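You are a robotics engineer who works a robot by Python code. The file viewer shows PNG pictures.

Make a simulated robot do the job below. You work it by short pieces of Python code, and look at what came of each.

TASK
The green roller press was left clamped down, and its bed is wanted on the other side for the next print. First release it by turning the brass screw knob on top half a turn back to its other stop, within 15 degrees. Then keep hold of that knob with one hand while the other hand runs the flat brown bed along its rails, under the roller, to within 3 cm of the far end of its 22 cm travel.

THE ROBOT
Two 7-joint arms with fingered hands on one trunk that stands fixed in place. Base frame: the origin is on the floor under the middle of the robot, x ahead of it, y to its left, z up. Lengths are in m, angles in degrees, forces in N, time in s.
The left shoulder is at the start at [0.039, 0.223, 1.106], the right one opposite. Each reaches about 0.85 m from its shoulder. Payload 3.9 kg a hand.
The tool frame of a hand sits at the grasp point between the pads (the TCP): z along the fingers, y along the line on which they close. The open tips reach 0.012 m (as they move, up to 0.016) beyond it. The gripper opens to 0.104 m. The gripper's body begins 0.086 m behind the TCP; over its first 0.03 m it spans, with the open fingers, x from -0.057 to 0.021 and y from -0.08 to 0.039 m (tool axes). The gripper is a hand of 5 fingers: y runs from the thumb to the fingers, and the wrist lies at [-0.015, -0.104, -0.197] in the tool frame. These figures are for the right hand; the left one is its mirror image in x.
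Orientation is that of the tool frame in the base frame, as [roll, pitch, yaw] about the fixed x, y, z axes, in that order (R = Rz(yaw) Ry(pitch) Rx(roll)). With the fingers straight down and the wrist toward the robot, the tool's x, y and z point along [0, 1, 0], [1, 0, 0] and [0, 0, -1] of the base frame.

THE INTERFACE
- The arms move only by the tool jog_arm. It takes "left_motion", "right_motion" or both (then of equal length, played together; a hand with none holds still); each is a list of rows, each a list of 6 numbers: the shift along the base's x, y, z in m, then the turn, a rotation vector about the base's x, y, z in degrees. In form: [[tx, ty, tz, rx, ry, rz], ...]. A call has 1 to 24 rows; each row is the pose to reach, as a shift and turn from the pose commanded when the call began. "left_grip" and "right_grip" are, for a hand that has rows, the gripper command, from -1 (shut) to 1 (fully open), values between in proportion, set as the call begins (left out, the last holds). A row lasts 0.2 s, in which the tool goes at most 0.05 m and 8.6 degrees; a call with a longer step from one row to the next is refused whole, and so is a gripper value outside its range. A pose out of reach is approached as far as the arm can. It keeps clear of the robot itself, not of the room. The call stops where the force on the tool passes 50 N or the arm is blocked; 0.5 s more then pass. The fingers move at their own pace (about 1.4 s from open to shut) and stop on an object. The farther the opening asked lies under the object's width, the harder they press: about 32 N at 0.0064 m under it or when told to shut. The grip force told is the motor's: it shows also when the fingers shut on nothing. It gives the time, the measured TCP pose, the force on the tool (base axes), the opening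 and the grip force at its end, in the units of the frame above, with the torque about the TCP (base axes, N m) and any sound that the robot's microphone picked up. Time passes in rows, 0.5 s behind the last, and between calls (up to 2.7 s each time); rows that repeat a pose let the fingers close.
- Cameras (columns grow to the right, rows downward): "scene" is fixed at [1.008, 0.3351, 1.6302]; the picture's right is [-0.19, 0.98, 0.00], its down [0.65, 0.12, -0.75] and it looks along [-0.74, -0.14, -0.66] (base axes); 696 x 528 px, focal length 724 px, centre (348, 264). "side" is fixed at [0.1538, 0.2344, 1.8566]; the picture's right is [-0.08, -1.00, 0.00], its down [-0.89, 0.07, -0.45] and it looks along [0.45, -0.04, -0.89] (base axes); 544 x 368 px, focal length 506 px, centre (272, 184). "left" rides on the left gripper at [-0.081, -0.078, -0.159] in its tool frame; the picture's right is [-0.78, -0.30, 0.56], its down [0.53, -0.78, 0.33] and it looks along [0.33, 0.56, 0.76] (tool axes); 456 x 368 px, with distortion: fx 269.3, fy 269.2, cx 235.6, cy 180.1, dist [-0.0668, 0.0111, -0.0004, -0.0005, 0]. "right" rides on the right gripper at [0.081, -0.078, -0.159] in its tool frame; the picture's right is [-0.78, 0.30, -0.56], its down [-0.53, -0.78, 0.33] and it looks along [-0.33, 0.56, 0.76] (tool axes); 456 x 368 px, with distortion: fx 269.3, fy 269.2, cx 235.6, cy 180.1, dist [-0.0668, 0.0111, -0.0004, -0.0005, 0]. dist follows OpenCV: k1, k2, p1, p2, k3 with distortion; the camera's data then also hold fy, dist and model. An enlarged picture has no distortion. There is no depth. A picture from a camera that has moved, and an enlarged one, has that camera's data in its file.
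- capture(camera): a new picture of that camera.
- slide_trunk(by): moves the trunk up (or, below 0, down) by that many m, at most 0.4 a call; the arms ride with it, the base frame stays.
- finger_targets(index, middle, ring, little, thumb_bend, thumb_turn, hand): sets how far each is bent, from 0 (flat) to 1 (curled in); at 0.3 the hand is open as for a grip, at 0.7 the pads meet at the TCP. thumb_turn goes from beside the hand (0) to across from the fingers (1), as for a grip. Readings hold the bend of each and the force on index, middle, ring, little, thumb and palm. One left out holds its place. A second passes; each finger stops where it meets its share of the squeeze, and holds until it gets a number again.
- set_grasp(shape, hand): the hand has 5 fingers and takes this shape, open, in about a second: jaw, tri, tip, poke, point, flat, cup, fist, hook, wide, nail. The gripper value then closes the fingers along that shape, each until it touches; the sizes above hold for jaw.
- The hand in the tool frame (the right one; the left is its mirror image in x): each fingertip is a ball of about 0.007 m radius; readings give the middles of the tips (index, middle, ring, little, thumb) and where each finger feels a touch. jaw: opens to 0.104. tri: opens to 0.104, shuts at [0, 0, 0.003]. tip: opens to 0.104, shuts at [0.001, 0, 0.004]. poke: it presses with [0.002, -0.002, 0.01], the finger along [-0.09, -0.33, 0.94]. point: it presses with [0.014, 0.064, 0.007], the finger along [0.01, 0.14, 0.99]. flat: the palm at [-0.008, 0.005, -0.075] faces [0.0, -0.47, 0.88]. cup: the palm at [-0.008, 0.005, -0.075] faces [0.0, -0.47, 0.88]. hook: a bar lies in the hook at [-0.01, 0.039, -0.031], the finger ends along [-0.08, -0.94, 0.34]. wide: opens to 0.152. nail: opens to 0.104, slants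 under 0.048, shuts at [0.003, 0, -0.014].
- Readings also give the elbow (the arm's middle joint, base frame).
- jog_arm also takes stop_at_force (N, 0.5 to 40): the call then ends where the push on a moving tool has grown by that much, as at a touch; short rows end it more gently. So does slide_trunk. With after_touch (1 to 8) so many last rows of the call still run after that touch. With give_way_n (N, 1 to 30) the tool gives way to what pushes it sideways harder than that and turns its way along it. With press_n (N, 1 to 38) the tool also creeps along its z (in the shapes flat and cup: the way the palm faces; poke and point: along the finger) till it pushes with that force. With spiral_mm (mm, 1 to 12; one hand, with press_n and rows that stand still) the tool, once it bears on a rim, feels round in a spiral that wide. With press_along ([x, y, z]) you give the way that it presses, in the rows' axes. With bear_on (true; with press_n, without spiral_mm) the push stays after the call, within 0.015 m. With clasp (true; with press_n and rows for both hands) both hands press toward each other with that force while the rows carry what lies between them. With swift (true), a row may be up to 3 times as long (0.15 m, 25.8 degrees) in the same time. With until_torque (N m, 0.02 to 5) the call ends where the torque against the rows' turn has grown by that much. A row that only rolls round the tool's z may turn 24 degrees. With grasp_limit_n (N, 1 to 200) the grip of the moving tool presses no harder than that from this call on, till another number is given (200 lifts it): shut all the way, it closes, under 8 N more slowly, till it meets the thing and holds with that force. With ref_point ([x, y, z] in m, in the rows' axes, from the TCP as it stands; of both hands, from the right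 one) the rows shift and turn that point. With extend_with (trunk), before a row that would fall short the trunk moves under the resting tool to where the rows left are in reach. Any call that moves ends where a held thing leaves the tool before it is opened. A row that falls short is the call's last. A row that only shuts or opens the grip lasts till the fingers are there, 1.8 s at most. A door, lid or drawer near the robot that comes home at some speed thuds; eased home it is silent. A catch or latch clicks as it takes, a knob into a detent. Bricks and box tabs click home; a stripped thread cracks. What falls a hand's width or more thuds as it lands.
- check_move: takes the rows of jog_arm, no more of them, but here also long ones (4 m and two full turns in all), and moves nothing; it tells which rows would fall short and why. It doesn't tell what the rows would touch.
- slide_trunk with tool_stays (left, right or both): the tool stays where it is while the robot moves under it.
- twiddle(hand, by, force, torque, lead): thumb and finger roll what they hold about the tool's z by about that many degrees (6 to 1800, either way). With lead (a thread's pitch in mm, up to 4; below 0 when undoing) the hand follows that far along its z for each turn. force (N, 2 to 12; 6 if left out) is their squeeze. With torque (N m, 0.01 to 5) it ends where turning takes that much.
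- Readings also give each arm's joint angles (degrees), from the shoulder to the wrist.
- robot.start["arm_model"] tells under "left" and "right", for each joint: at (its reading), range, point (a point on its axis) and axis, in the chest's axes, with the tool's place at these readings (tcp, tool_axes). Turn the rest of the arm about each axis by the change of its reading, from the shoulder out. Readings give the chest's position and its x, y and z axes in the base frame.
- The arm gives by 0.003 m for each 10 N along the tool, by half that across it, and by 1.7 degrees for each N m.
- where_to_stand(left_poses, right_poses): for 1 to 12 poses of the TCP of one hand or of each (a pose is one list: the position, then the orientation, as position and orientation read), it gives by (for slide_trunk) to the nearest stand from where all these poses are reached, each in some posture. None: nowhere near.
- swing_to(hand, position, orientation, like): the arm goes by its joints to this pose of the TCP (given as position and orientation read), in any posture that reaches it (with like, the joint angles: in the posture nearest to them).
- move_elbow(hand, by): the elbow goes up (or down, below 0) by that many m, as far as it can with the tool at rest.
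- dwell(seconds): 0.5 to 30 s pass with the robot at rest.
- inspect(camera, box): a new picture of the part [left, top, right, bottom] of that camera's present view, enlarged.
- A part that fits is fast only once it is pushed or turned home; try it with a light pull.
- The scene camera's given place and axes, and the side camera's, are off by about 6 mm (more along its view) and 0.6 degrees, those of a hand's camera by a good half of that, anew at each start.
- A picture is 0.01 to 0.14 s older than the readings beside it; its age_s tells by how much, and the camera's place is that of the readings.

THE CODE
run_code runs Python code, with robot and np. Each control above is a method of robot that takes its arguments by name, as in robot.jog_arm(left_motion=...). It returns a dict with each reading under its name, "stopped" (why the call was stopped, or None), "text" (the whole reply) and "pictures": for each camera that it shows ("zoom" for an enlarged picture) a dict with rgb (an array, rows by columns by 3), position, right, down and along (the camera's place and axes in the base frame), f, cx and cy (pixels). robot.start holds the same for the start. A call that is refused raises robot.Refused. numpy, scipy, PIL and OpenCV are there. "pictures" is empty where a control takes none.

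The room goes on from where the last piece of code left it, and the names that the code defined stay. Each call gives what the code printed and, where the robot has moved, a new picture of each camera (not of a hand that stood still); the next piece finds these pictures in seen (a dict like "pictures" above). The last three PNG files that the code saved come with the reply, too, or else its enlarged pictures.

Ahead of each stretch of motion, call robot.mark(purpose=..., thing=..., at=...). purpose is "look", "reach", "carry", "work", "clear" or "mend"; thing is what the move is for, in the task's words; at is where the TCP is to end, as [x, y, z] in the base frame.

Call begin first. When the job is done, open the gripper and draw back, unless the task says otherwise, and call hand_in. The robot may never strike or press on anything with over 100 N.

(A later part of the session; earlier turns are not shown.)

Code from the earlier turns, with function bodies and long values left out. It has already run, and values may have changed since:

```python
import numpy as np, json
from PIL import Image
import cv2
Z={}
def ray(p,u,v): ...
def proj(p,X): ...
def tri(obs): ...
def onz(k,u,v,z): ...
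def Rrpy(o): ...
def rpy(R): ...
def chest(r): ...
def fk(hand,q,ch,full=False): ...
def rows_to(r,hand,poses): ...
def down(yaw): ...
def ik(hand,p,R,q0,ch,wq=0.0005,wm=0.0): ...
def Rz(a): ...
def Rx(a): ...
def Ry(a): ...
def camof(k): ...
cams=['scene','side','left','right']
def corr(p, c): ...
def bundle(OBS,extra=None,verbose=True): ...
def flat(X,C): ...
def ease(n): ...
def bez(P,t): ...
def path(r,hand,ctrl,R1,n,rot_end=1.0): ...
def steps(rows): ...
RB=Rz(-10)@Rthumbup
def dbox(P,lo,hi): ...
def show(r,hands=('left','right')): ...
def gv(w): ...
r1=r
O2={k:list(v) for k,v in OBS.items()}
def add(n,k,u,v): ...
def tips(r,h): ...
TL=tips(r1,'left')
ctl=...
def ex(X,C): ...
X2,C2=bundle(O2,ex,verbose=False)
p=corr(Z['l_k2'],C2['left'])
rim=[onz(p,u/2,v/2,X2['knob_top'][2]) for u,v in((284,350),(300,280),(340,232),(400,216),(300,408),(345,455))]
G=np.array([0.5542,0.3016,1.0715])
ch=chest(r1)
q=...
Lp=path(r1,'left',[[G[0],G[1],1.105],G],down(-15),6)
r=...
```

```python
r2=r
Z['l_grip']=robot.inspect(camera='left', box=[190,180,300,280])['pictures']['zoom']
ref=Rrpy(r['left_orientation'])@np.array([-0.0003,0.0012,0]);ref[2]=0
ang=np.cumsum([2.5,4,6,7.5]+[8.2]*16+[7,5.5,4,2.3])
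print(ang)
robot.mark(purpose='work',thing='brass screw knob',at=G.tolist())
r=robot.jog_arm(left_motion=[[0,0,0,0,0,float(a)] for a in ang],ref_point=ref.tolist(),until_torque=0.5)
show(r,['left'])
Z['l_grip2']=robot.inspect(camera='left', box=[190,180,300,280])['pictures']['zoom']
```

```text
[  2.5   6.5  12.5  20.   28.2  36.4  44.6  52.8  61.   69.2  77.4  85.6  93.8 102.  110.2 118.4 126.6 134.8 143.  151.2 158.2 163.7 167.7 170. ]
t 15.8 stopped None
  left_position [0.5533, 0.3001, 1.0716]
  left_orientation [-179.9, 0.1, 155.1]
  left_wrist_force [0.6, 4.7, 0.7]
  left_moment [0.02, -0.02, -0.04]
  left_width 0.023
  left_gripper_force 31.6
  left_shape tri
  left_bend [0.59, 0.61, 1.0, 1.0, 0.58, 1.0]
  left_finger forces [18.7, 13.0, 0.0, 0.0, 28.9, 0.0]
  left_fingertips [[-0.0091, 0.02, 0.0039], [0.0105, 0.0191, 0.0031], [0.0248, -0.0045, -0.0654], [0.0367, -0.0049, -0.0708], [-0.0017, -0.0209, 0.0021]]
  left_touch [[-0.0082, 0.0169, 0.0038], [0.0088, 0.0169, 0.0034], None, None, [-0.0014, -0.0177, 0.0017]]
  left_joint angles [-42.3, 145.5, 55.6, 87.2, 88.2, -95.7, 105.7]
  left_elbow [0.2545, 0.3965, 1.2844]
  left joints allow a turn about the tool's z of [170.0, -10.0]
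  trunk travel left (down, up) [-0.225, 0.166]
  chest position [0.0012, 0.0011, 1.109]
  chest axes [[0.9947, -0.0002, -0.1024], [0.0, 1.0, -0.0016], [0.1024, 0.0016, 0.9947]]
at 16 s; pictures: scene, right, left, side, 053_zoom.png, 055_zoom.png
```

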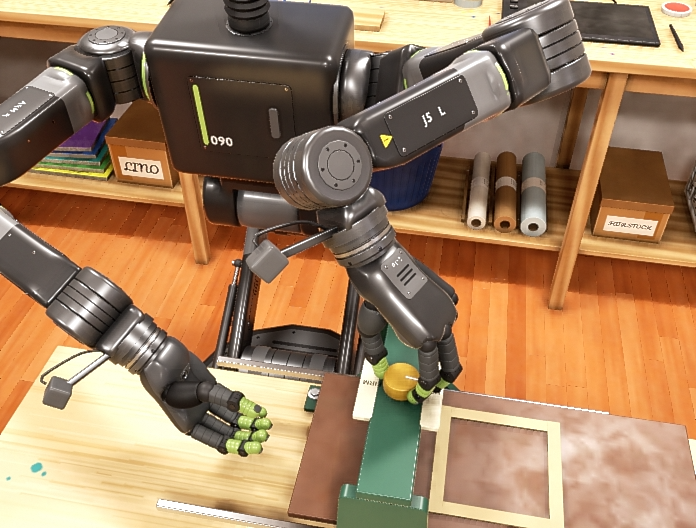

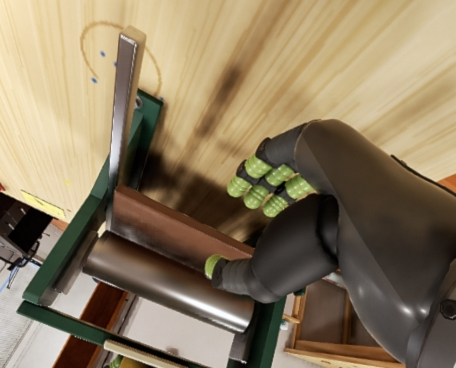

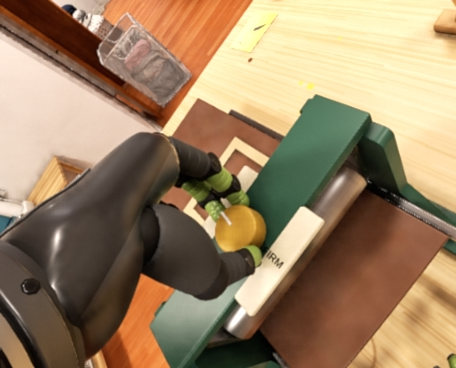

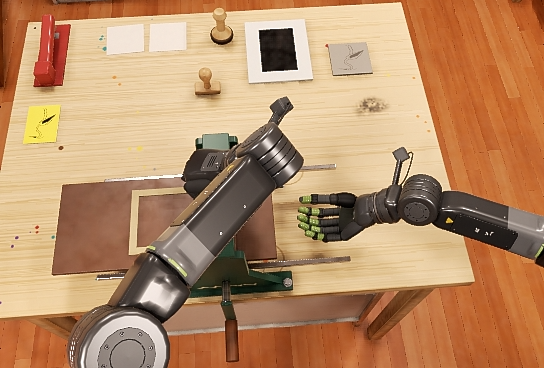

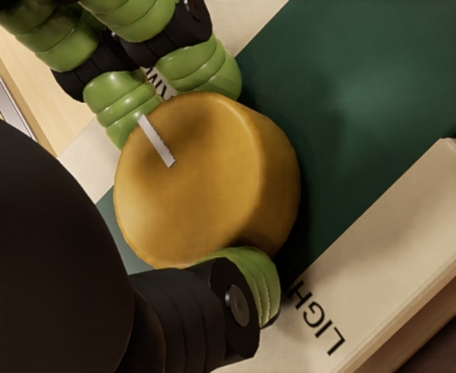

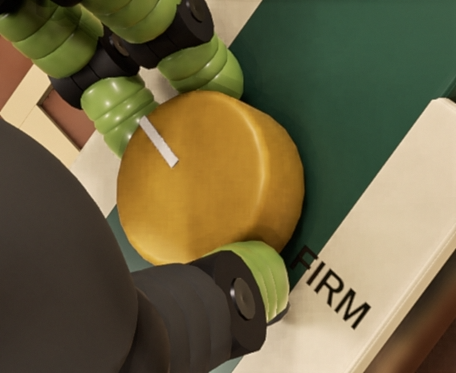

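```python
r3=r
def markang(k,a,b):
    p=corr(Z[k],C2[camof(k)]);A=onz(p,*a,1.0766);B=onz(p,*b,1.0766);return np.degrees(np.arctan2(*(B-A)[1::-1]))
print(markang('l_grip',(171,165),(141,117)),markang('l_grip2',(175,165),(143,118)))
robot.mark(purpose='work',thing='brass screw knob',at=G.tolist())
ang=np.cumsum([2.5,2.5,2.5,2,1.5,1.5,1.5,1.5,1.5])
r=robot.jog_arm(left_motion=[[0,0.0005*min(1,(i+1)/3),0,0,0,float(a)] for i,a in enumerate(ang)],until_torque=0.18)
show(r,['left'])
Z['l_grip3']=robot.inspect(camera='left', box=[190,180,300,280])['pictures']['zoom']
Z['sc_k3']=robot.inspect(camera='scene', box=[344,338,460,426])['pictures']['zoom']
```

```text
-91.5625303704084 80.64595439165795
t 18.7 stopped stopped in row 9 (left hand): the torque grew by the amount asked; the commanded pose is now the measured one
  left_position [0.5551, 0.3005, 1.0722]
  left_orientation [-179.9, 0.2, 170.4]
  left_wrist_force [2.1, 1.2, 0.1]
  left_moment [0.07, -0.02, -0.14]
  left_width 0.0231
  left_gripper_force 32.3
  left_shape tri
  left_bend [0.6, 0.6, 1.0, 1.0, 0.58, 1.0]
  left_finger forces [16.6, 14.5, 0.0, 0.1, 30.1, 0.1]
  left_fingertips [[-0.01, 0.0191, 0.0036], [0.0103, 0.0196, 0.0045], [0.0248, -0.0045, -0.0654], [0.0367, -0.0049, -0.0708], [0.0022, -0.0211, 0.0016]]
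  left_touch [[-0.0076, 0.0161, 0.0037], [0.0089, 0.0161, 0.0046], None, None, [0.0026, -0.0173, 0.002]]
  left_joint angles [-52.2, 146.7, 68.7, 80.0, 83.3, -110.7, 115.9]
  left_elbow [0.2814, 0.3887, 1.2494]
  left joints allow a turn about the tool's z of [190.0, 0.0]
  trunk travel left (down, up) [-0.226, 0.165]
  chest position [0.0027, 0.0011, 1.1099]
  chest axes [[0.9946, 0.0, -0.1037], [-0.0001, 1.0, -0.0011], [0.1037, 0.0011, 0.9946]]
  heard click
  stopped in row 9 (left hand) the torque grew by the amount asked; the commanded pose is now the measured one
at 19 s; pictures: scene, left, side, 058_zoom.png, 059_zoom.png
```

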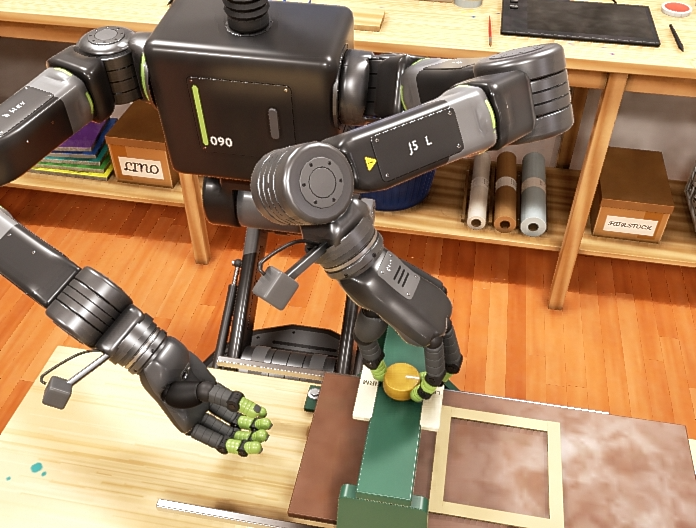

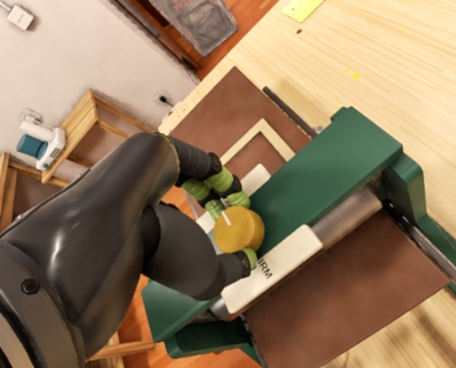

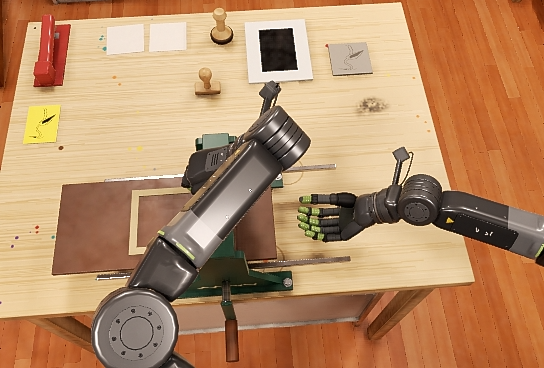

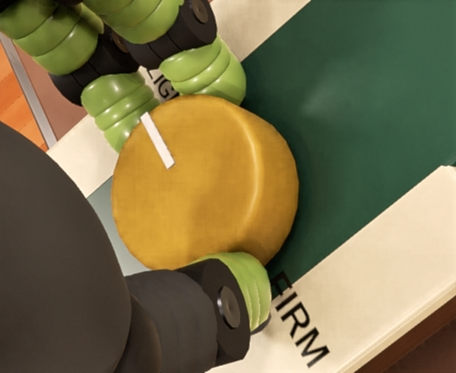

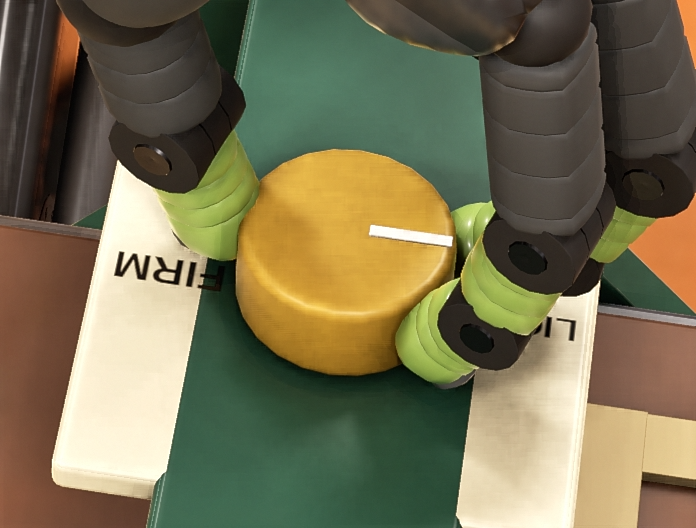

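```python
r4=r
print('mark angle start/now',markang('sc_k6',(653/2,446/2),(489/2,424/2)),markang('sc_k3',(370,231),(453,241)))
B=np.array([0.559,0.228,0.943])
robot.mark(purpose='reach',thing='flat brown bed',at=B.tolist())
Rp=path(r,'right',[[0.559,0.165,0.943],[0.559,0.19,0.943],B],RB,7)
r=robot.jog_arm(right_motion=rows_to(r,'right',Rp))
show(r,['right'])
if r['stopped'] is None and np.linalg.norm(r['right_wrist_force'])<4:
    r=robot.jog_arm(right_motion=[[0]*6],right_grip=-1)
    show(r)
    print(tips(r,'right'))
```

```text
mark angle start/now -89.0020521256048 91.99568713454866
t 21.3 stopped None
  right_position [0.5575, 0.2282, 0.9423]
  right_orientation [-90.0, 0.1, -10.1]
  right_wrist_force [-0.3, 0.1, 0.2]
  right_moment [0.02, -0.02, 0.02]
  right_width 0.0451
  right_gripper_force 0.1
  right_shape jaw
  right_bend [0.53, 0.53, 0.53, 0.53, 0.53, 1.0]
  right_finger forces [0.0, 0.1, 0.1, 0.0, 0.1, 0.0]
  right_fingertips [[0.0057, 0.03, 0.004], [-0.0112, 0.028, 0.0042], [-0.0272, 0.0297, -0.0004], [-0.0422, 0.0323, -0.0121], [0.0005, -0.03, 0.0028]]
  right_joint angles [90.8, 5.3, -93.2, 71.3, -73.9, 34.3, -24.7]
  right_elbow [0.3665, -0.2349, 1.0738]
  right joints allow a turn about the tool's z of [60.0, -20.0]
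  trunk travel left (down, up) [-0.226, 0.165]
  chest position [0.0015, 0.0028, 1.1084]
  chest axes [[0.9946, -0.0001, -0.1034], [-0.0001, 1.0, -0.0019], [0.1034, 0.0019, 0.9946]]
t 23.6 stopped None
  left_position [0.5549, 0.3008, 1.0723]
  left_orientation [-180.0, 0.2, 170.3]
  left_wrist_force [3.2, 2.8, -0.3]
  left_mean force [1.79, 2.41, 0.02]
  left_moment [0.03, -0.05, -0.3]
  left_width 0.0234
  left_gripper_force 31.9
  left_shape tri
  left_bend [0.6, 0.6, 1.0, 1.0, 0.58, 1.0]
  left_finger forces [21.5, 16.3, 0.1, 0.0, 28.4, 0.0]
  left_fingertips [[-0.0083, 0.0203, 0.004], [0.009, 0.0214, 0.0042], [0.0248, -0.0045, -0.0654], [0.0367, -0.0049, -0.0708], [0.0008, -0.0221, 0.0023]]
  left_touch [[-0.006, 0.0169, 0.0046], [0.0068, 0.0169, 0.0044], None, None, [0.0007, -0.0169, 0.0023]]
  left_joint angles [-52.1, 146.7, 68.7, 80.1, 83.3, -110.6, 115.8]
  left_elbow [0.2832, 0.3892, 1.2519]
  right_position [0.5566, 0.2282, 0.9416]
  right_orientation [-90.1, 0.0, -9.9]
  right_wrist_force [-1.9, 0.1, 0.5]
  right_mean force [-0.25, -0.16, 0.07]
  right_moment [0.02, -0.14, 0.08]
  right_width 0.0052
  right_gripper_force 31.7
  right_shape jaw
  right_bend [0.7, 0.7, 0.7, 0.71, 0.66, 1.0]
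  right_finger forces [15.6, 6.5, 3.1, 3.3, 26.3, 0.0]
  right_fingertips [[0.0096, 0.0063, 0.0038], [-0.0099, 0.0071, 0.0034], [-0.0266, 0.007, -0.0002], [-0.0421, 0.0071, -0.0118], [0.0011, -0.0115, 0.0024]]
  right_touch [[0.0096, 0.0019, 0.0044], [-0.0105, 0.0015, 0.003], [-0.0269, 0.0017, 0.0001], [-0.0423, 0.0022, -0.0119], [0.001, -0.0081, 0.0018]]
  right_joint angles [90.8, 5.3, -93.3, 71.4, -74.1, 34.2, -24.6]
  right_elbow [0.3665, -0.2349, 1.0738]
  right joints allow a turn about the tool's z of [60.0, -20.0]
  trunk travel left (down, up) [-0.226, 0.165]
  chest position [0.0017, 0.0029, 1.1084]
  chest axes [[0.9946, -0.0002, -0.1035], [-0.0001, 1.0, -0.002], [0.1035, 0.002, 0.9946]]
[[0.567 0.23  0.935]
 [0.547 0.233 0.934]
 [0.53  0.233 0.935]
 [0.513 0.224 0.935]
 [0.558 0.23  0.953]]
at 24 s; pictures: scene, right, side
```

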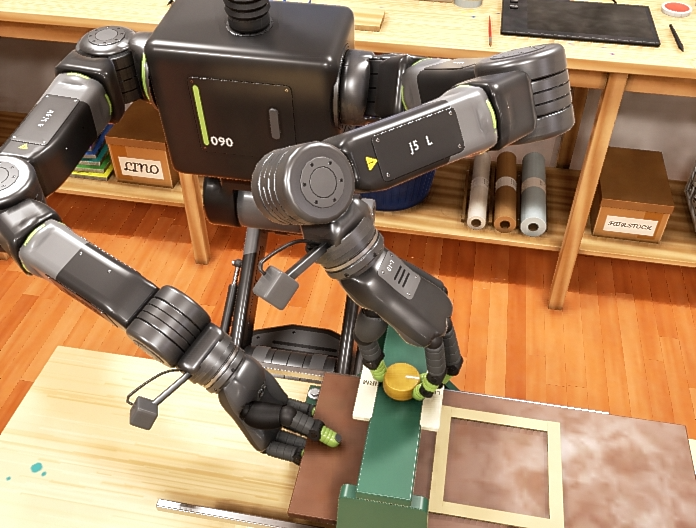

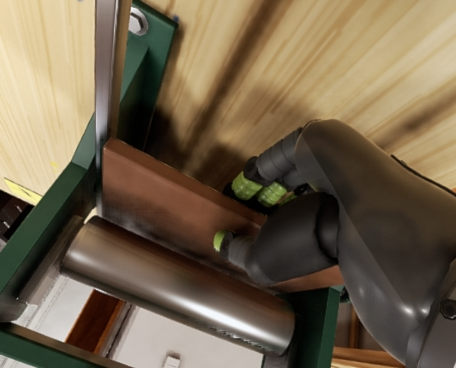

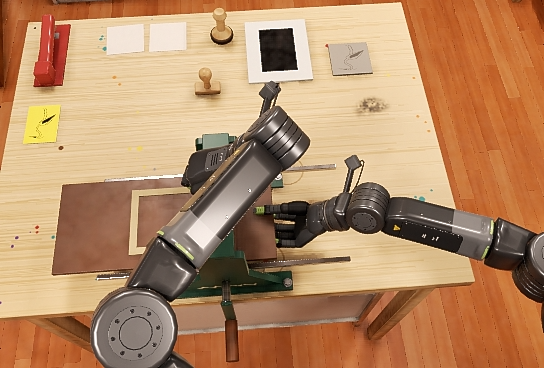

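```python
r5=r
u=np.array([0.005,-1,0]);u/=np.linalg.norm(u)
robot.mark(purpose='work',thing='flat brown bed',at=(B+0.22*u).tolist())
r=robot.jog_arm(right_motion=[list(u*d)+[0,0,0] for d in (0.003,0.007,0.012)],stop_at_force=20)
show(r)
if r['stopped'] is None:
    ds=np.cumsum([0.005,0.009,0.013]+[0.016]*8+[0.014,0.011,0.007,0.003])
    print(ds[-1])
    r=robot.jog_arm(right_motion=[list(u*d)+[0,0,0] for d in ds],give_way_n=8)
    show(r)
```

```text
t 25.0 stopped stopped in row 3 (right hand): the force on the tool changed by as much as was asked; the commanded pose now lies on the row's line, as far along as the tool got
  left_position [0.555, 0.3006, 1.0723]
  left_orientation [-179.8, 0.1, 169.8]
  left_wrist_force [0.5, 4.6, 0.2]
  left_moment [0.06, -0.05, -0.21]
  left_width 0.0235
  left_gripper_force 31.8
  left_shape tri
  left_bend [0.6, 0.6, 1.0, 1.0, 0.58, 1.0]
  left_finger forces [21.4, 17.2, 0.1, 0.0, 27.3, 0.1]
  left_fingertips [[-0.0066, 0.02, 0.004], [0.009, 0.0214, 0.0042], [0.0248, -0.0045, -0.0654], [0.0367, -0.0049, -0.0708], [0.0008, -0.0221, 0.0023]]
  left_touch [[-0.0062, 0.0168, 0.0044], [0.0064, 0.0167, 0.0038], None, None, [0.0014, -0.0168, 0.002]]
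  left_joint angles [-52.1, 146.8, 68.8, 80.2, 83.4, -110.6, 115.5]
  left_elbow [0.2844, 0.386, 1.2495]
  right_position [0.5579, 0.2274, 0.9415]
  right_orientation [-89.8, -0.8, -10.0]
  right_wrist_force [1.9, 5.5, -0.2]
  right_moment [-0.03, -0.26, 0.0]
  right_width 0.0027
  right_gripper_force 32.2
  right_shape jaw
  right_bend [0.7, 0.7, 0.7, 0.71, 0.66, 1.0]
  right_finger forces [15.2, 8.4, 3.3, 3.8, 29.7, 0.0]
  right_fingertips [[0.005, 0.0069, 0.0037], [-0.011, 0.0078, 0.0043], [-0.0286, 0.0067, 0.0003], [-0.0431, 0.0061, -0.0114], [0.0, -0.012, 0.0014]]
  right_touch [[0.0051, 0.0032, 0.0041], [-0.0101, 0.0028, 0.0038], [-0.0263, 0.0015, -0.0001], [-0.0424, 0.0018, -0.0121], [-0.0001, -0.0071, 0.0013]]
  right_joint angles [90.8, 5.7, -93.4, 72.0, -74.9, 33.4, -24.6]
  right_elbow [0.3677, -0.2368, 1.0764]
  right joints allow a turn about the tool's z of [70.0, -20.0]
  trunk travel left (down, up) [-0.225, 0.167]
  chest position [0.0031, 0.0036, 1.1091]
  chest axes [[0.9946, -0.0004, -0.1036], [0.0001, 1.0, -0.0033], [0.1036, 0.0033, 0.9946]]
  stopped in row 3 (right hand) the force on the tool changed by as much as was asked; the commanded pose now lies on the row's line, as far along as the tool got
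at 25 s; pictures: scene, right, side
```

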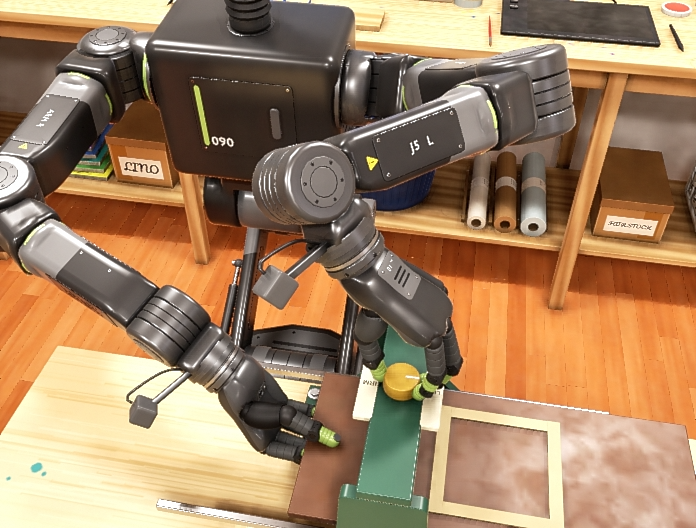

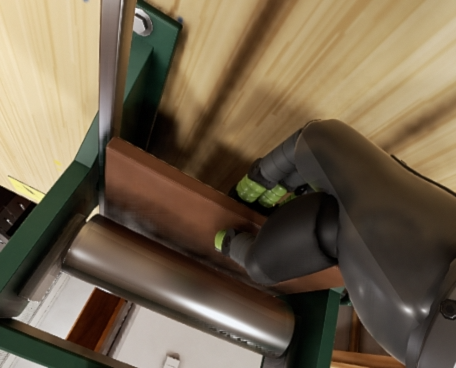

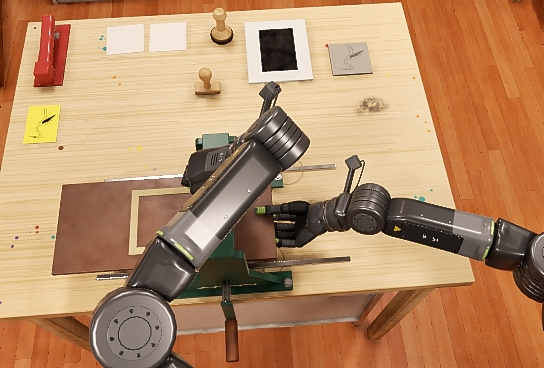

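```python
r6=r
print(r['text'])
Z['sc_left2']=robot.inspect(camera='scene', box=[480,370,696,528])['pictures']['zoom']
def shift(k1,k2,box):
    a=cv2.cvtColor(Z[k1]['rgb'],cv2.COLOR_RGB2GRAY).astype(np.float32);b=cv2.cvtColor(Z[k2]['rgb'],cv2.COLOR_RGB2GRAY).astype(np.float32)
    l,t,rr,bb=box
    m=cv2.matchTemplate(b,a[t:bb,l:rr],cv2.TM_CCOEFF_NORMED);y,x=np.unravel_index(m.argmax(),m.shape)
    return x-l,y-t,m.max()
print('frame corner',shift('sc_left','sc_left2',(180,160,300,260)),'rail end',shift('sc_left','sc_left2',(380,140,440,165)), 'mm/px',0.85/Z['sc_left']['f']*1000)
Z['r_roll']=robot.inspect(camera='right', box=[40,130,330,368])['pictures']['zoom']
Z['l_roll']=robot.inspect(camera='left', box=[200,90,456,368])['pictures']['zoom']
Z['sc_k4']=robot.inspect(camera='scene', box=[330,330,490,450])['pictures']['zoom']
for k in('r_roll','l_roll','sc_k4'):
    im=Image.fromarray(Z[k]['rgb']);im.resize((im.width*2,im.height*2),Image.LANCZOS).save(k+'.png')
```

```text
t: 25.0
left_position: [0.555, 0.3006, 1.0723]
left_orientation: [-179.8, 0.1, 169.8]
left_wrist_force: [0.5, 4.6, 0.2]
left_moment: [0.06, -0.05, -0.21]
left_width: 0.0235
left_gripper_force: 31.8
left_shape: tri
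left_bend: [0.6, 0.6, 1.0, 1.0, 0.58, 1.0]
left_finger forces: [21.4, 17.2, 0.1, 0.0, 27.3, 0.1]
left_fingertips: [[-0.0066, 0.02, 0.004], [0.009, 0.0214, 0.0042], [0.0248, -0.0045, -0.0654], [0.0367, -0.0049, -0.0708], [0.0008, -0.0221, 0.0023]]
left_touch: [[-0.0062, 0.0168, 0.0044], [0.0064, 0.0167, 0.0038], -, -, [0.0014, -0.0168, 0.002]]
left_joint angles: [-52.1, 146.8, 68.8, 80.2, 83.4, -110.6, 115.5]
left_elbow: [0.2844, 0.386, 1.2495]
right_position: [0.5579, 0.2274, 0.9415]
right_orientation: [-89.8, -0.8, -10.0]
right_wrist_force: [1.9, 5.5, -0.2]
right_moment: [-0.03, -0.26, 0.0]
right_width: 0.0027
right_gripper_force: 32.2
right_shape: jaw
right_bend: [0.7, 0.7, 0.7, 0.71, 0.66, 1.0]
right_finger forces: [15.2, 8.4, 3.3, 3.8, 29.7, 0.0]
right_fingertips: [[0.005, 0.0069, 0.0037], [-0.011, 0.0078, 0.0043], [-0.0286, 0.0067, 0.0003], [-0.0431, 0.0061, -0.0114], [0.0, -0.012, 0.0014]]
right_touch: [[0.0051, 0.0032, 0.0041], [-0.0101, 0.0028, 0.0038], [-0.0263, 0.0015, -0.0001], [-0.0424, 0.0018, -0.0121], [-0.0001, -0.0071, 0.0013]]
right_joint angles: [90.8, 5.7, -93.4, 72.0, -74.9, 33.4, -24.6]
right_elbow: [0.3677, -0.2368, 1.0764]
right joints allow a turn about the tool's z of: [70.0, -20.0]
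trunk travel left (down, up): [-0.225, 0.167]
chest position: [0.0031, 0.0036, 1.1091]
chest axes: [[0.9946, -0.0004, -0.1036], [0.0001, 1.0, -0.0033], [0.1036, 0.0033, 0.9946]]
stopped in row 3 (right hand): the force on the tool changed by as much as was asked; the commanded pose now lies on the row's line, as far along as the tool got
frame corner (np.int64(0), np.int64(0), np.float32(0.99888694)) rail end (np.int64(0), np.int64(0), np.float32(0.99882257)) mm/px 0.3640880664781976
at 25 s; pictures: r_roll.png, l_roll.png, sc_k4.png
```

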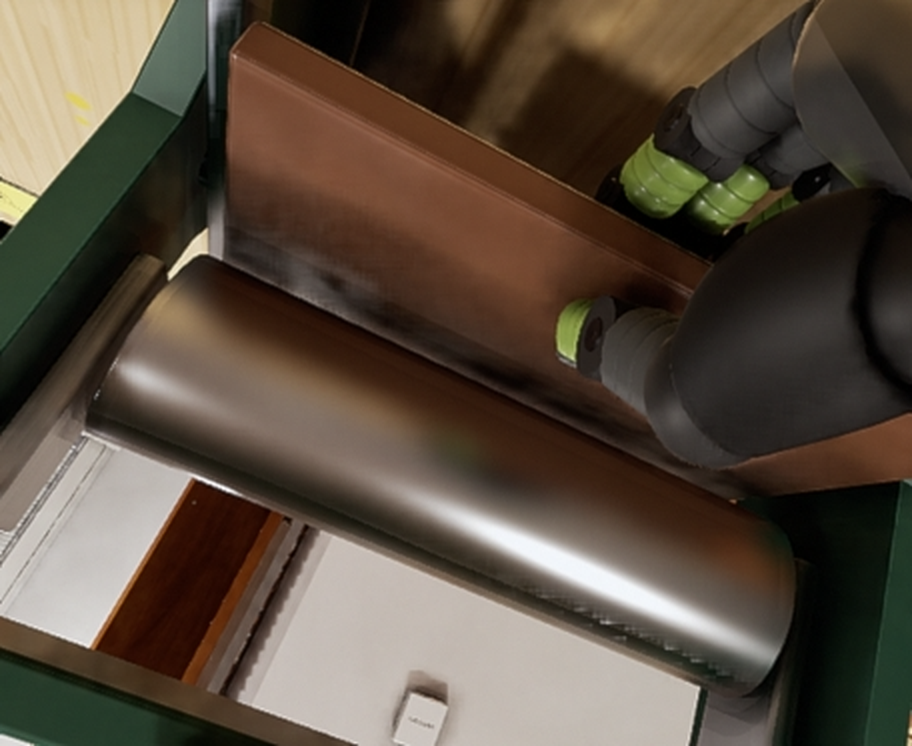

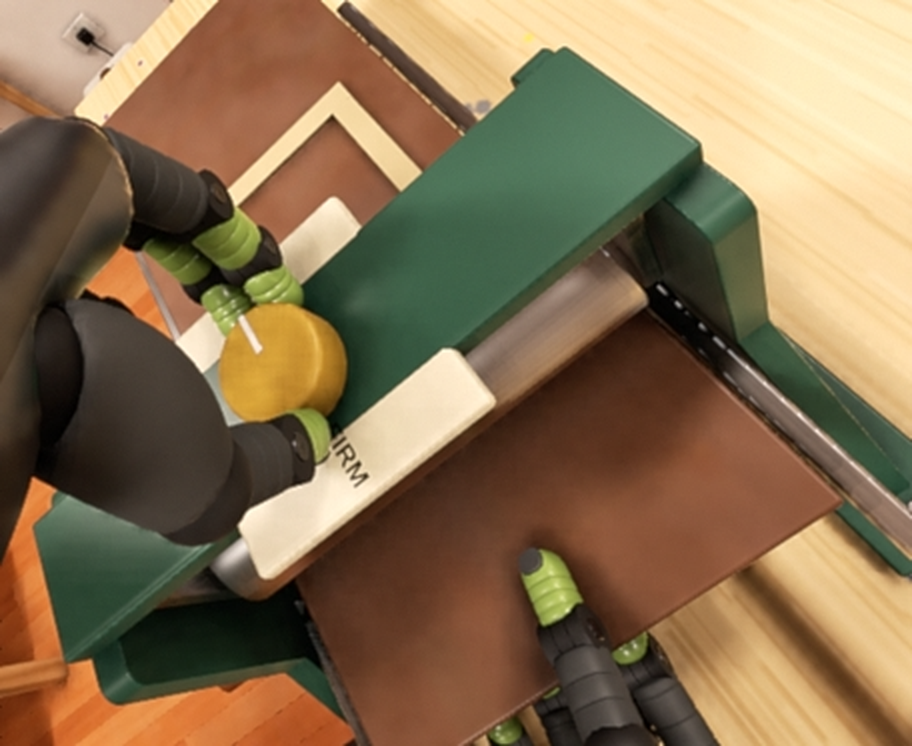

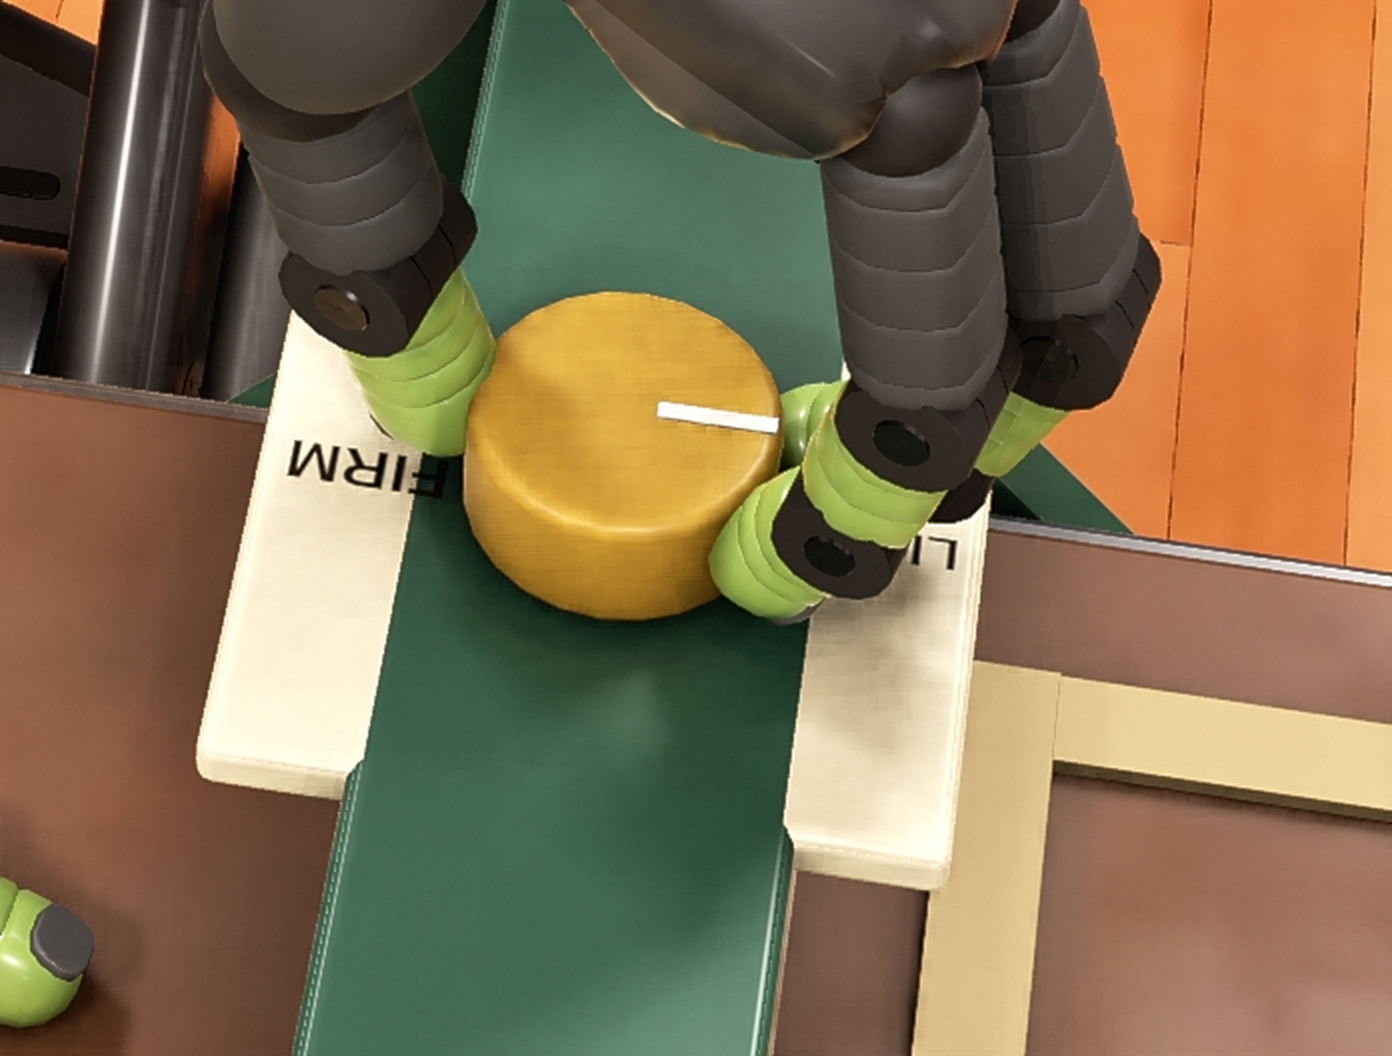

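```python
Z['sc_k5']=robot.inspect(camera='scene', box=[344,338,460,426])['pictures']['zoom']
def sub(k1,k2,box):
    l,t,rr,bb=box
    a=cv2.cvtColor(Z[k1]['rgb'],cv2.COLOR_RGB2GRAY).astype(np.float32)[t:bb,l:rr];b=cv2.cvtColor(Z[k2]['rgb'],cv2.COLOR_RGB2GRAY).astype(np.float32)[t:bb,l:rr]
    w=np.eye(2,3,dtype=np.float32)
    cc,w=cv2.findTransformECC(a,b,w,cv2.MOTION_TRANSLATION,(3,200,1e-7),None,3)
    return round(cc,4),w[:,2]
print('frame',sub('sc_k3','sc_k5',(610,440,696,520)),sub('sc_k6','sc_k5',(610,440,696,520)),'plate',sub('sc_k6','sc_k5',(30,430,170,520)))
print('frame',sub('sc_left','sc_left2',(180,160,300,260)),'corner',sub('sc_left','sc_left2',(630,180,690,235)),'rail',sub('sc_left','sc_left2',(380,140,440,163)))
print('frame mm/px',0.85/Z['sc_k5']['f']*1000)
Z['si_all2']=robot.inspect(camera='side', box=[40,120,380,368])['pictures']['zoom']
Z['si_cr']=robot.inspect(camera='side', box=[150,240,320,368])['pictures']['zoom']
Z['r_far']=robot.inspect(camera='right', box=[0,0,240,300])['pictures']['zoom']
for k in('si_all2','si_cr','r_far'):
    im=Image.fromarray(Z[k]['rgb']);im.resize((im.width*2,im.height*2),Image.LANCZOS).save(k+'.png')
```

```text
frame (0.9996, array([-0.042, -0.02 ], dtype=float32)) (0.9996, array([-0.034, -0.006], dtype=float32)) plate (0.9914, array([-0.064, -0.102], dtype=float32))
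frame (0.9987, array([-0.067, -0.021], dtype=float32)) corner (0.9313, array([-0.143,  0.139], dtype=float32)) rail (0.9991, array([-0.009, -0.017], dtype=float32))
frame mm/px 0.19553265395321015
at 25 s; pictures: si_all2.png, si_cr.png, r_far.png
```

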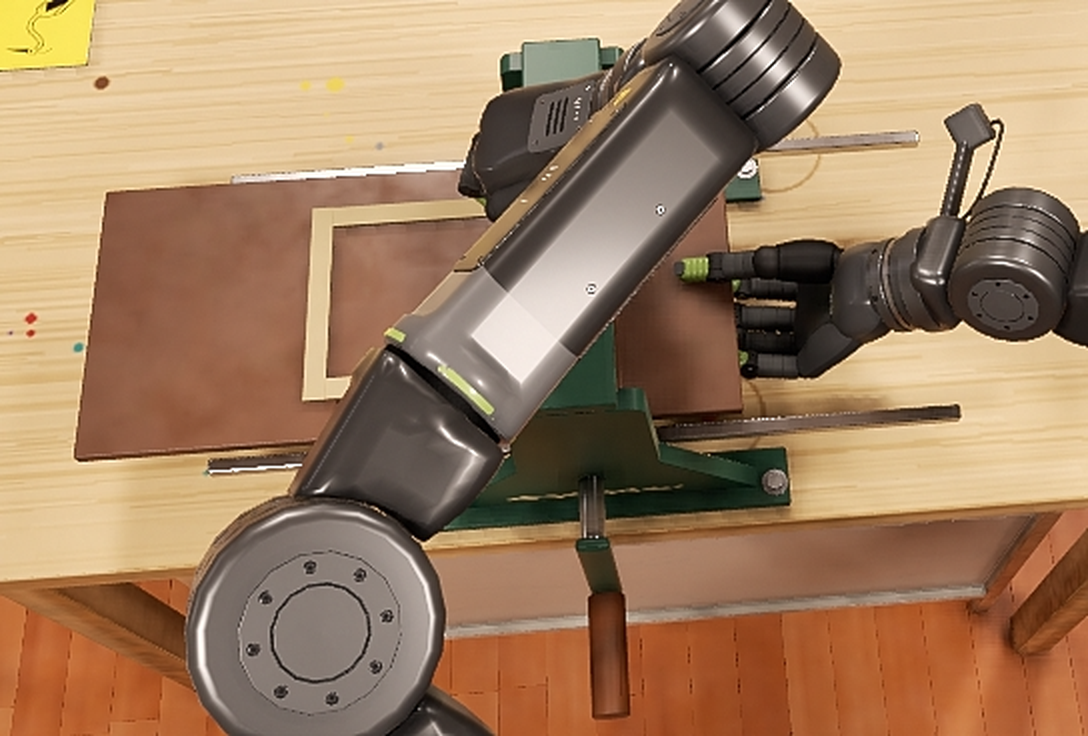

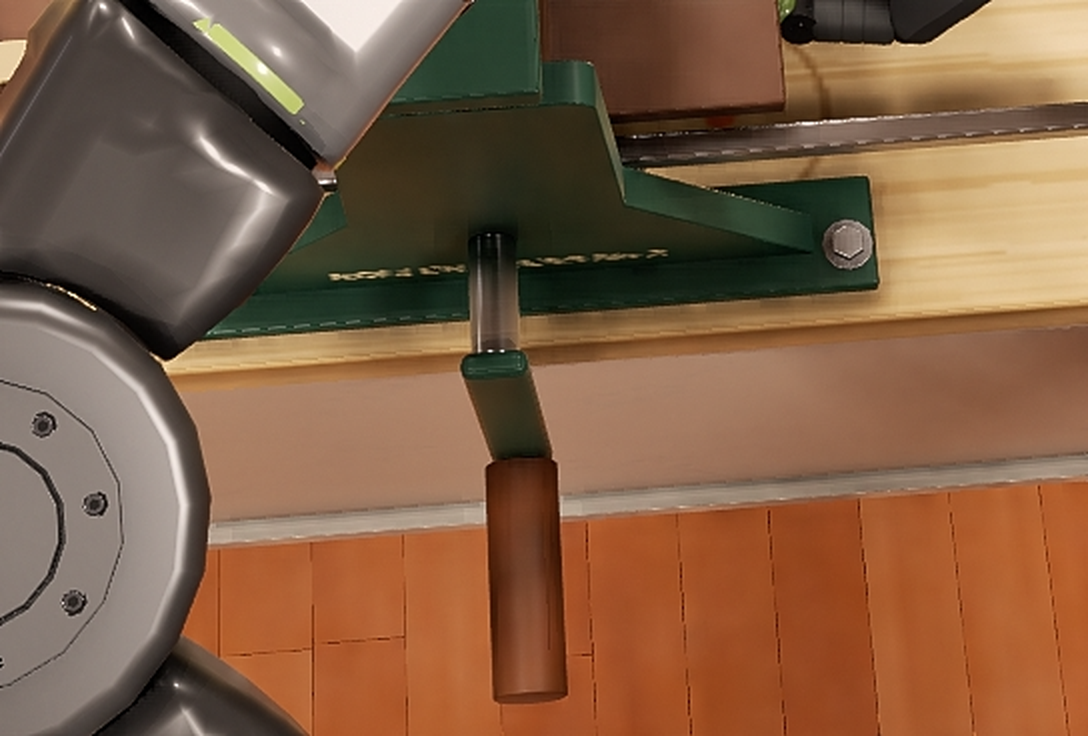

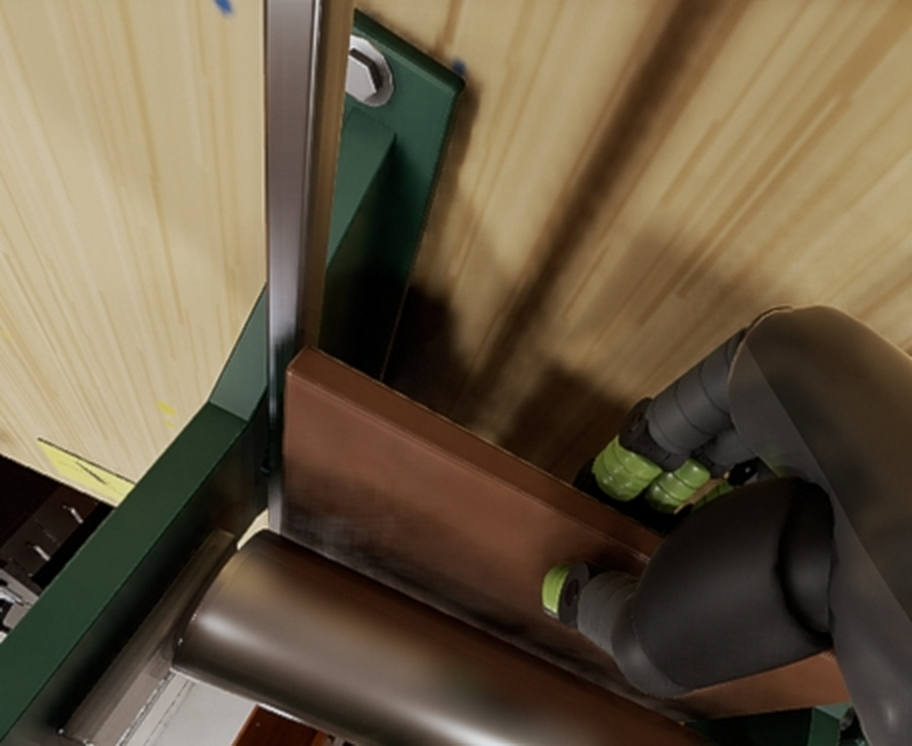

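```python
robot.mark(purpose='work',thing='flat brown bed',at=(B+0.22*u).tolist())
ds=np.cumsum([0.003,0.002]+[0.0015]*4+[0.002]*2+[0.003]*5)
r=robot.jog_arm(right_motion=[list(u*d)+[0,0,0] for d in ds],stop_at_force=30)
print(ds[-1]);show(r)
Z['sc_left3']=robot.inspect(camera='scene', box=[480,370,696,528])['pictures']['zoom']
print(shift('sc_left','sc_left3',(180,160,300,260)))
```

```text
0.029999999999999995
t 28.3 stopped stopped in row 13 (right hand): the force on the tool changed by as much as was asked; the commanded pose now lies on the row's line, as far along as the tool got
  left_position [0.555, 0.2987, 1.0722]
  left_orientation [180.0, 0.0, 169.3]
  left_wrist_force [-0.8, 5.2, 0.7]
  left_moment [0.18, -0.01, -0.21]
  left_width 0.0233
  left_gripper_force 32.5
  left_shape tri
  left_bend [0.59, 0.59, 1.0, 1.0, 0.58, 1.0]
  left_finger forces [19.0, 15.8, 0.0, 0.1, 28.1, 0.0]
  left_fingertips [[-0.009, 0.0208, 0.0037], [0.009, 0.0214, 0.0042], [0.0248, -0.0045, -0.0654], [0.0367, -0.0049, -0.0708], [-0.0006, -0.0205, 0.0018]]
  left_touch [[-0.0074, 0.0175, 0.0039], [0.0074, 0.0165, 0.0042], None, None, [-0.0001, -0.0162, 0.002]]
  left_joint angles [-52.1, 146.7, 68.9, 80.4, 83.1, -110.7, 115.2]
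  left_elbow [0.2827, 0.3859, 1.2497]
  right_position [0.5556, 0.2142, 0.9401]
  right_orientation [-89.9, -1.0, -9.8]
  right_wrist_force [0.1, 3.2, 0.6]
  right_moment [0.02, -0.26, -0.02]
  right_width 0.0028
  right_gripper_force 32.1
  right_shape jaw
  right_bend [0.7, 0.7, 0.7, 0.71, 0.66, 1.0]
  right_finger forces [15.7, 8.1, 3.6, 3.7, 29.7, 0.0]
  right_fingertips [[0.005, 0.0069, 0.0037], [-0.011, 0.0078, 0.0043], [-0.0286, 0.0067, 0.0003], [-0.0431, 0.0061, -0.0114], [0.0009, -0.0106, 0.0019]]
  right_touch [[0.0045, 0.0026, 0.0037], [-0.0101, 0.0037, 0.0037], [-0.0263, 0.0023, 0.0001], [-0.0427, 0.0025, -0.0118], [0.0006, -0.0075, 0.0019]]
  right_joint angles [90.7, 8.0, -93.1, 74.1, -75.0, 33.8, -24.9]
  right_elbow [0.3626, -0.2511, 1.0753]
  right joints allow a turn about the tool's z of [70.0, -20.0]
  trunk travel left (down, up) [-0.225, 0.167]
  chest position [0.002, 0.0026, 1.1086]
  chest axes [[0.9947, -0.0016, -0.1031], [0.0013, 1.0, -0.0035], [0.1031, 0.0034, 0.9947]]
  stopped in row 13 (right hand) the force on the tool changed by as much as was asked; the commanded pose now lies on the row's line, as far along as the tool got
(np.int64(-32), np.int64(-5), np.float32(0.99201924))
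at 28 s; pictures: scene, right, side, 075_zoom.png
```

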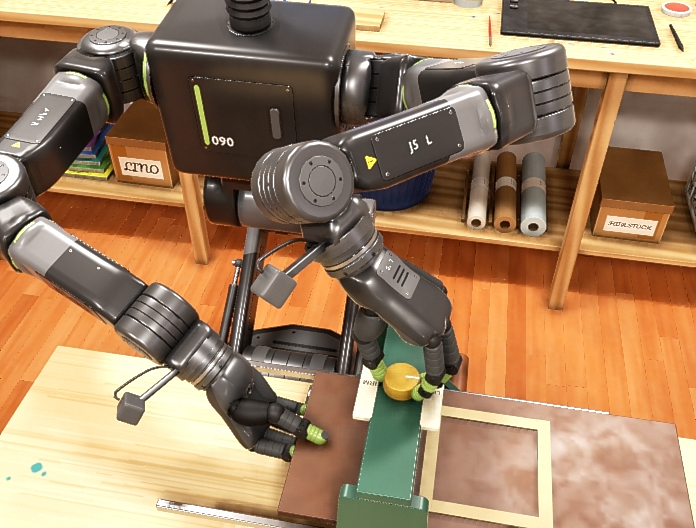

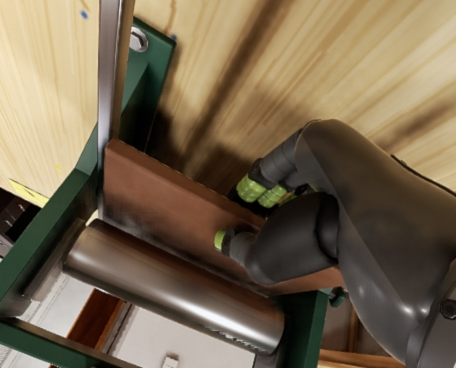

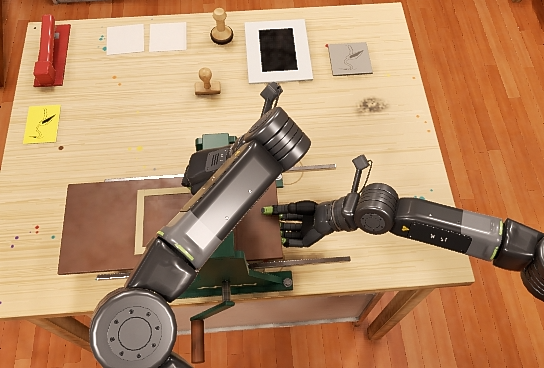

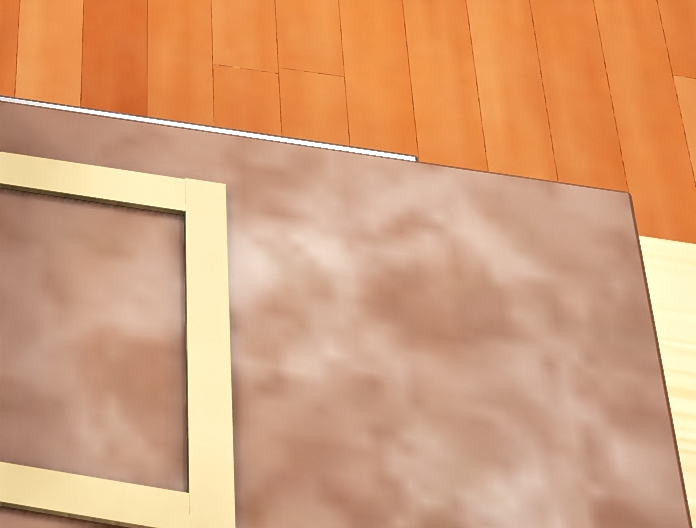

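```python
r7=r
robot.mark(purpose='work',thing='flat brown bed',at=(B+0.22*u).tolist())
ds=np.cumsum([0.005,0.004]+[0.003]*22)
r=robot.jog_arm(right_motion=[list(u*d)+[0,0,0] for d in ds])
print(ds[-1]);show(r)
```

```text
0.07500000000000002
t 32.0 stopped stopped in row 17 (right hand): the held thing left the tool; the commanded pose is now the measured one
  left_position [0.5552, 0.2985, 1.0704]
  left_orientation [179.7, -0.1, 169.1]
  left_wrist_force [2.2, -1.9, 0.4]
  left_moment [0.03, 0.02, -0.25]
  left_width 0.0232
  left_gripper_force 31.6
  left_shape tri
  left_bend [0.6, 0.6, 1.0, 1.0, 0.58, 1.0]
  left_finger forces [18.7, 14.3, 0.0, 0.0, 31.5, 0.1]
  left_fingertips [[-0.008, 0.0205, 0.0044], [0.0106, 0.0204, 0.0043], [0.0248, -0.0045, -0.0654], [0.0367, -0.0049, -0.0708], [0.0007, -0.022, 0.0023]]
  left_touch [[-0.0061, 0.0174, 0.0047], [0.0084, 0.0161, 0.0041], None, None, [0.0001, -0.0172, 0.0016]]
  left_joint angles [-52.3, 146.1, 69.4, 80.6, 82.3, -110.9, 114.5]
  left_elbow [0.2834, 0.3878, 1.2466]
  right_position [0.5582, 0.1625, 0.9404]
  right_orientation [-89.8, 0.1, -10.3]
  right_wrist_force [-1.0, -1.1, -0.1]
  right_moment [-0.01, 0.01, -0.03]
  right_width 0.0
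  right_gripper_force 32.0
  right_shape jaw
  right_bend [0.7, 0.71, 0.71, 0.71, 0.71, 1.0]
  right_finger forces [0.0, 0.0, 0.1, 0.0, 0.0, 0.0]
  right_fingertips [[0.0066, 0.0052, 0.0038], [-0.0099, 0.0034, 0.0024], [-0.0277, 0.0031, 0.0004], [-0.0431, 0.0061, -0.0114], [-0.001, -0.0033, 0.0024]]
  right_joint angles [90.0, 15.9, -91.7, 80.3, -73.7, 35.4, -27.0]
  right_elbow [0.3571, -0.2941, 1.071]
  right joints allow a turn about the tool's z of [90.0, -20.0]
  trunk travel left (down, up) [-0.223, 0.168]
  chest position [0.0031, -0.0005, 1.1071]
  chest axes [[0.9945, -0.0014, -0.1048], [0.0014, 1.0, -0.0004], [0.1048, 0.0003, 0.9945]]
  stopped in row 17 (right hand) the held thing left the tool; the commanded pose is now the measured one
at 32 s; pictures: scene, right, side
```

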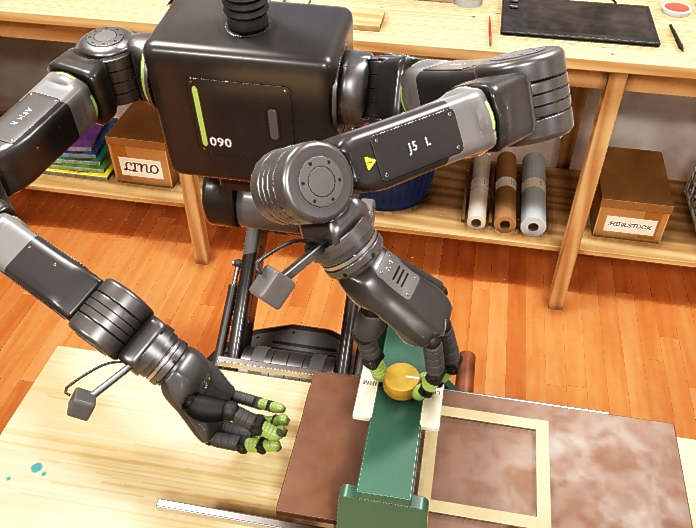

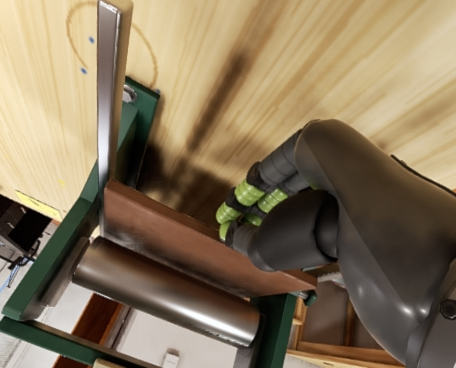

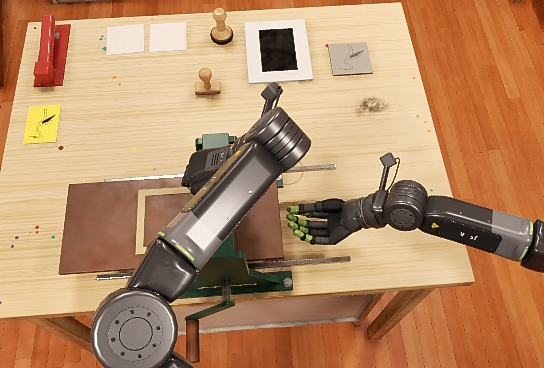

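```python
r8=r
def bedshift(k):
    # the yellow frame's outer near-left corner, matched by template, on its own plane
    dx,dy,q=shift('sc_left',k,(180,160,300,260))
    p=corr(Z[k],C2['scene']);z=X2['frame_L_near'][2]
    return onz(p,258+dx,188+dy,z)-onz(p,258,188,z),q
Z['sc_left4']=robot.inspect(camera='scene', box=[480,370,696,528])['pictures']['zoom']
print(bedshift('sc_left3'),bedshift('sc_left4'))
Z['si_cr2']=robot.inspect(camera='side', box=[150,240,320,368])['pictures']['zoom']
Z['sc_cr2']=robot.inspect(camera='scene', box=[400,310,540,440])['pictures']['zoom']
Z['l_roll2']=robot.inspect(camera='left', box=[130,60,330,230])['pictures']['zoom']
for k in('si_cr2','sc_cr2','l_roll2'):
    im=Image.fromarray(Z[k]['rgb']);im.resize((im.width*2,im.height*2),Image.LANCZOS).save(k+'.png')
```

```text
(array([-0.   , -0.011,  0.   ]), np.float32(0.99201924)) (array([-0.   , -0.013,  0.   ]), np.float32(0.98215616))
at 32 s; pictures: si_cr2.png, sc_cr2.png, l_roll2.png
```

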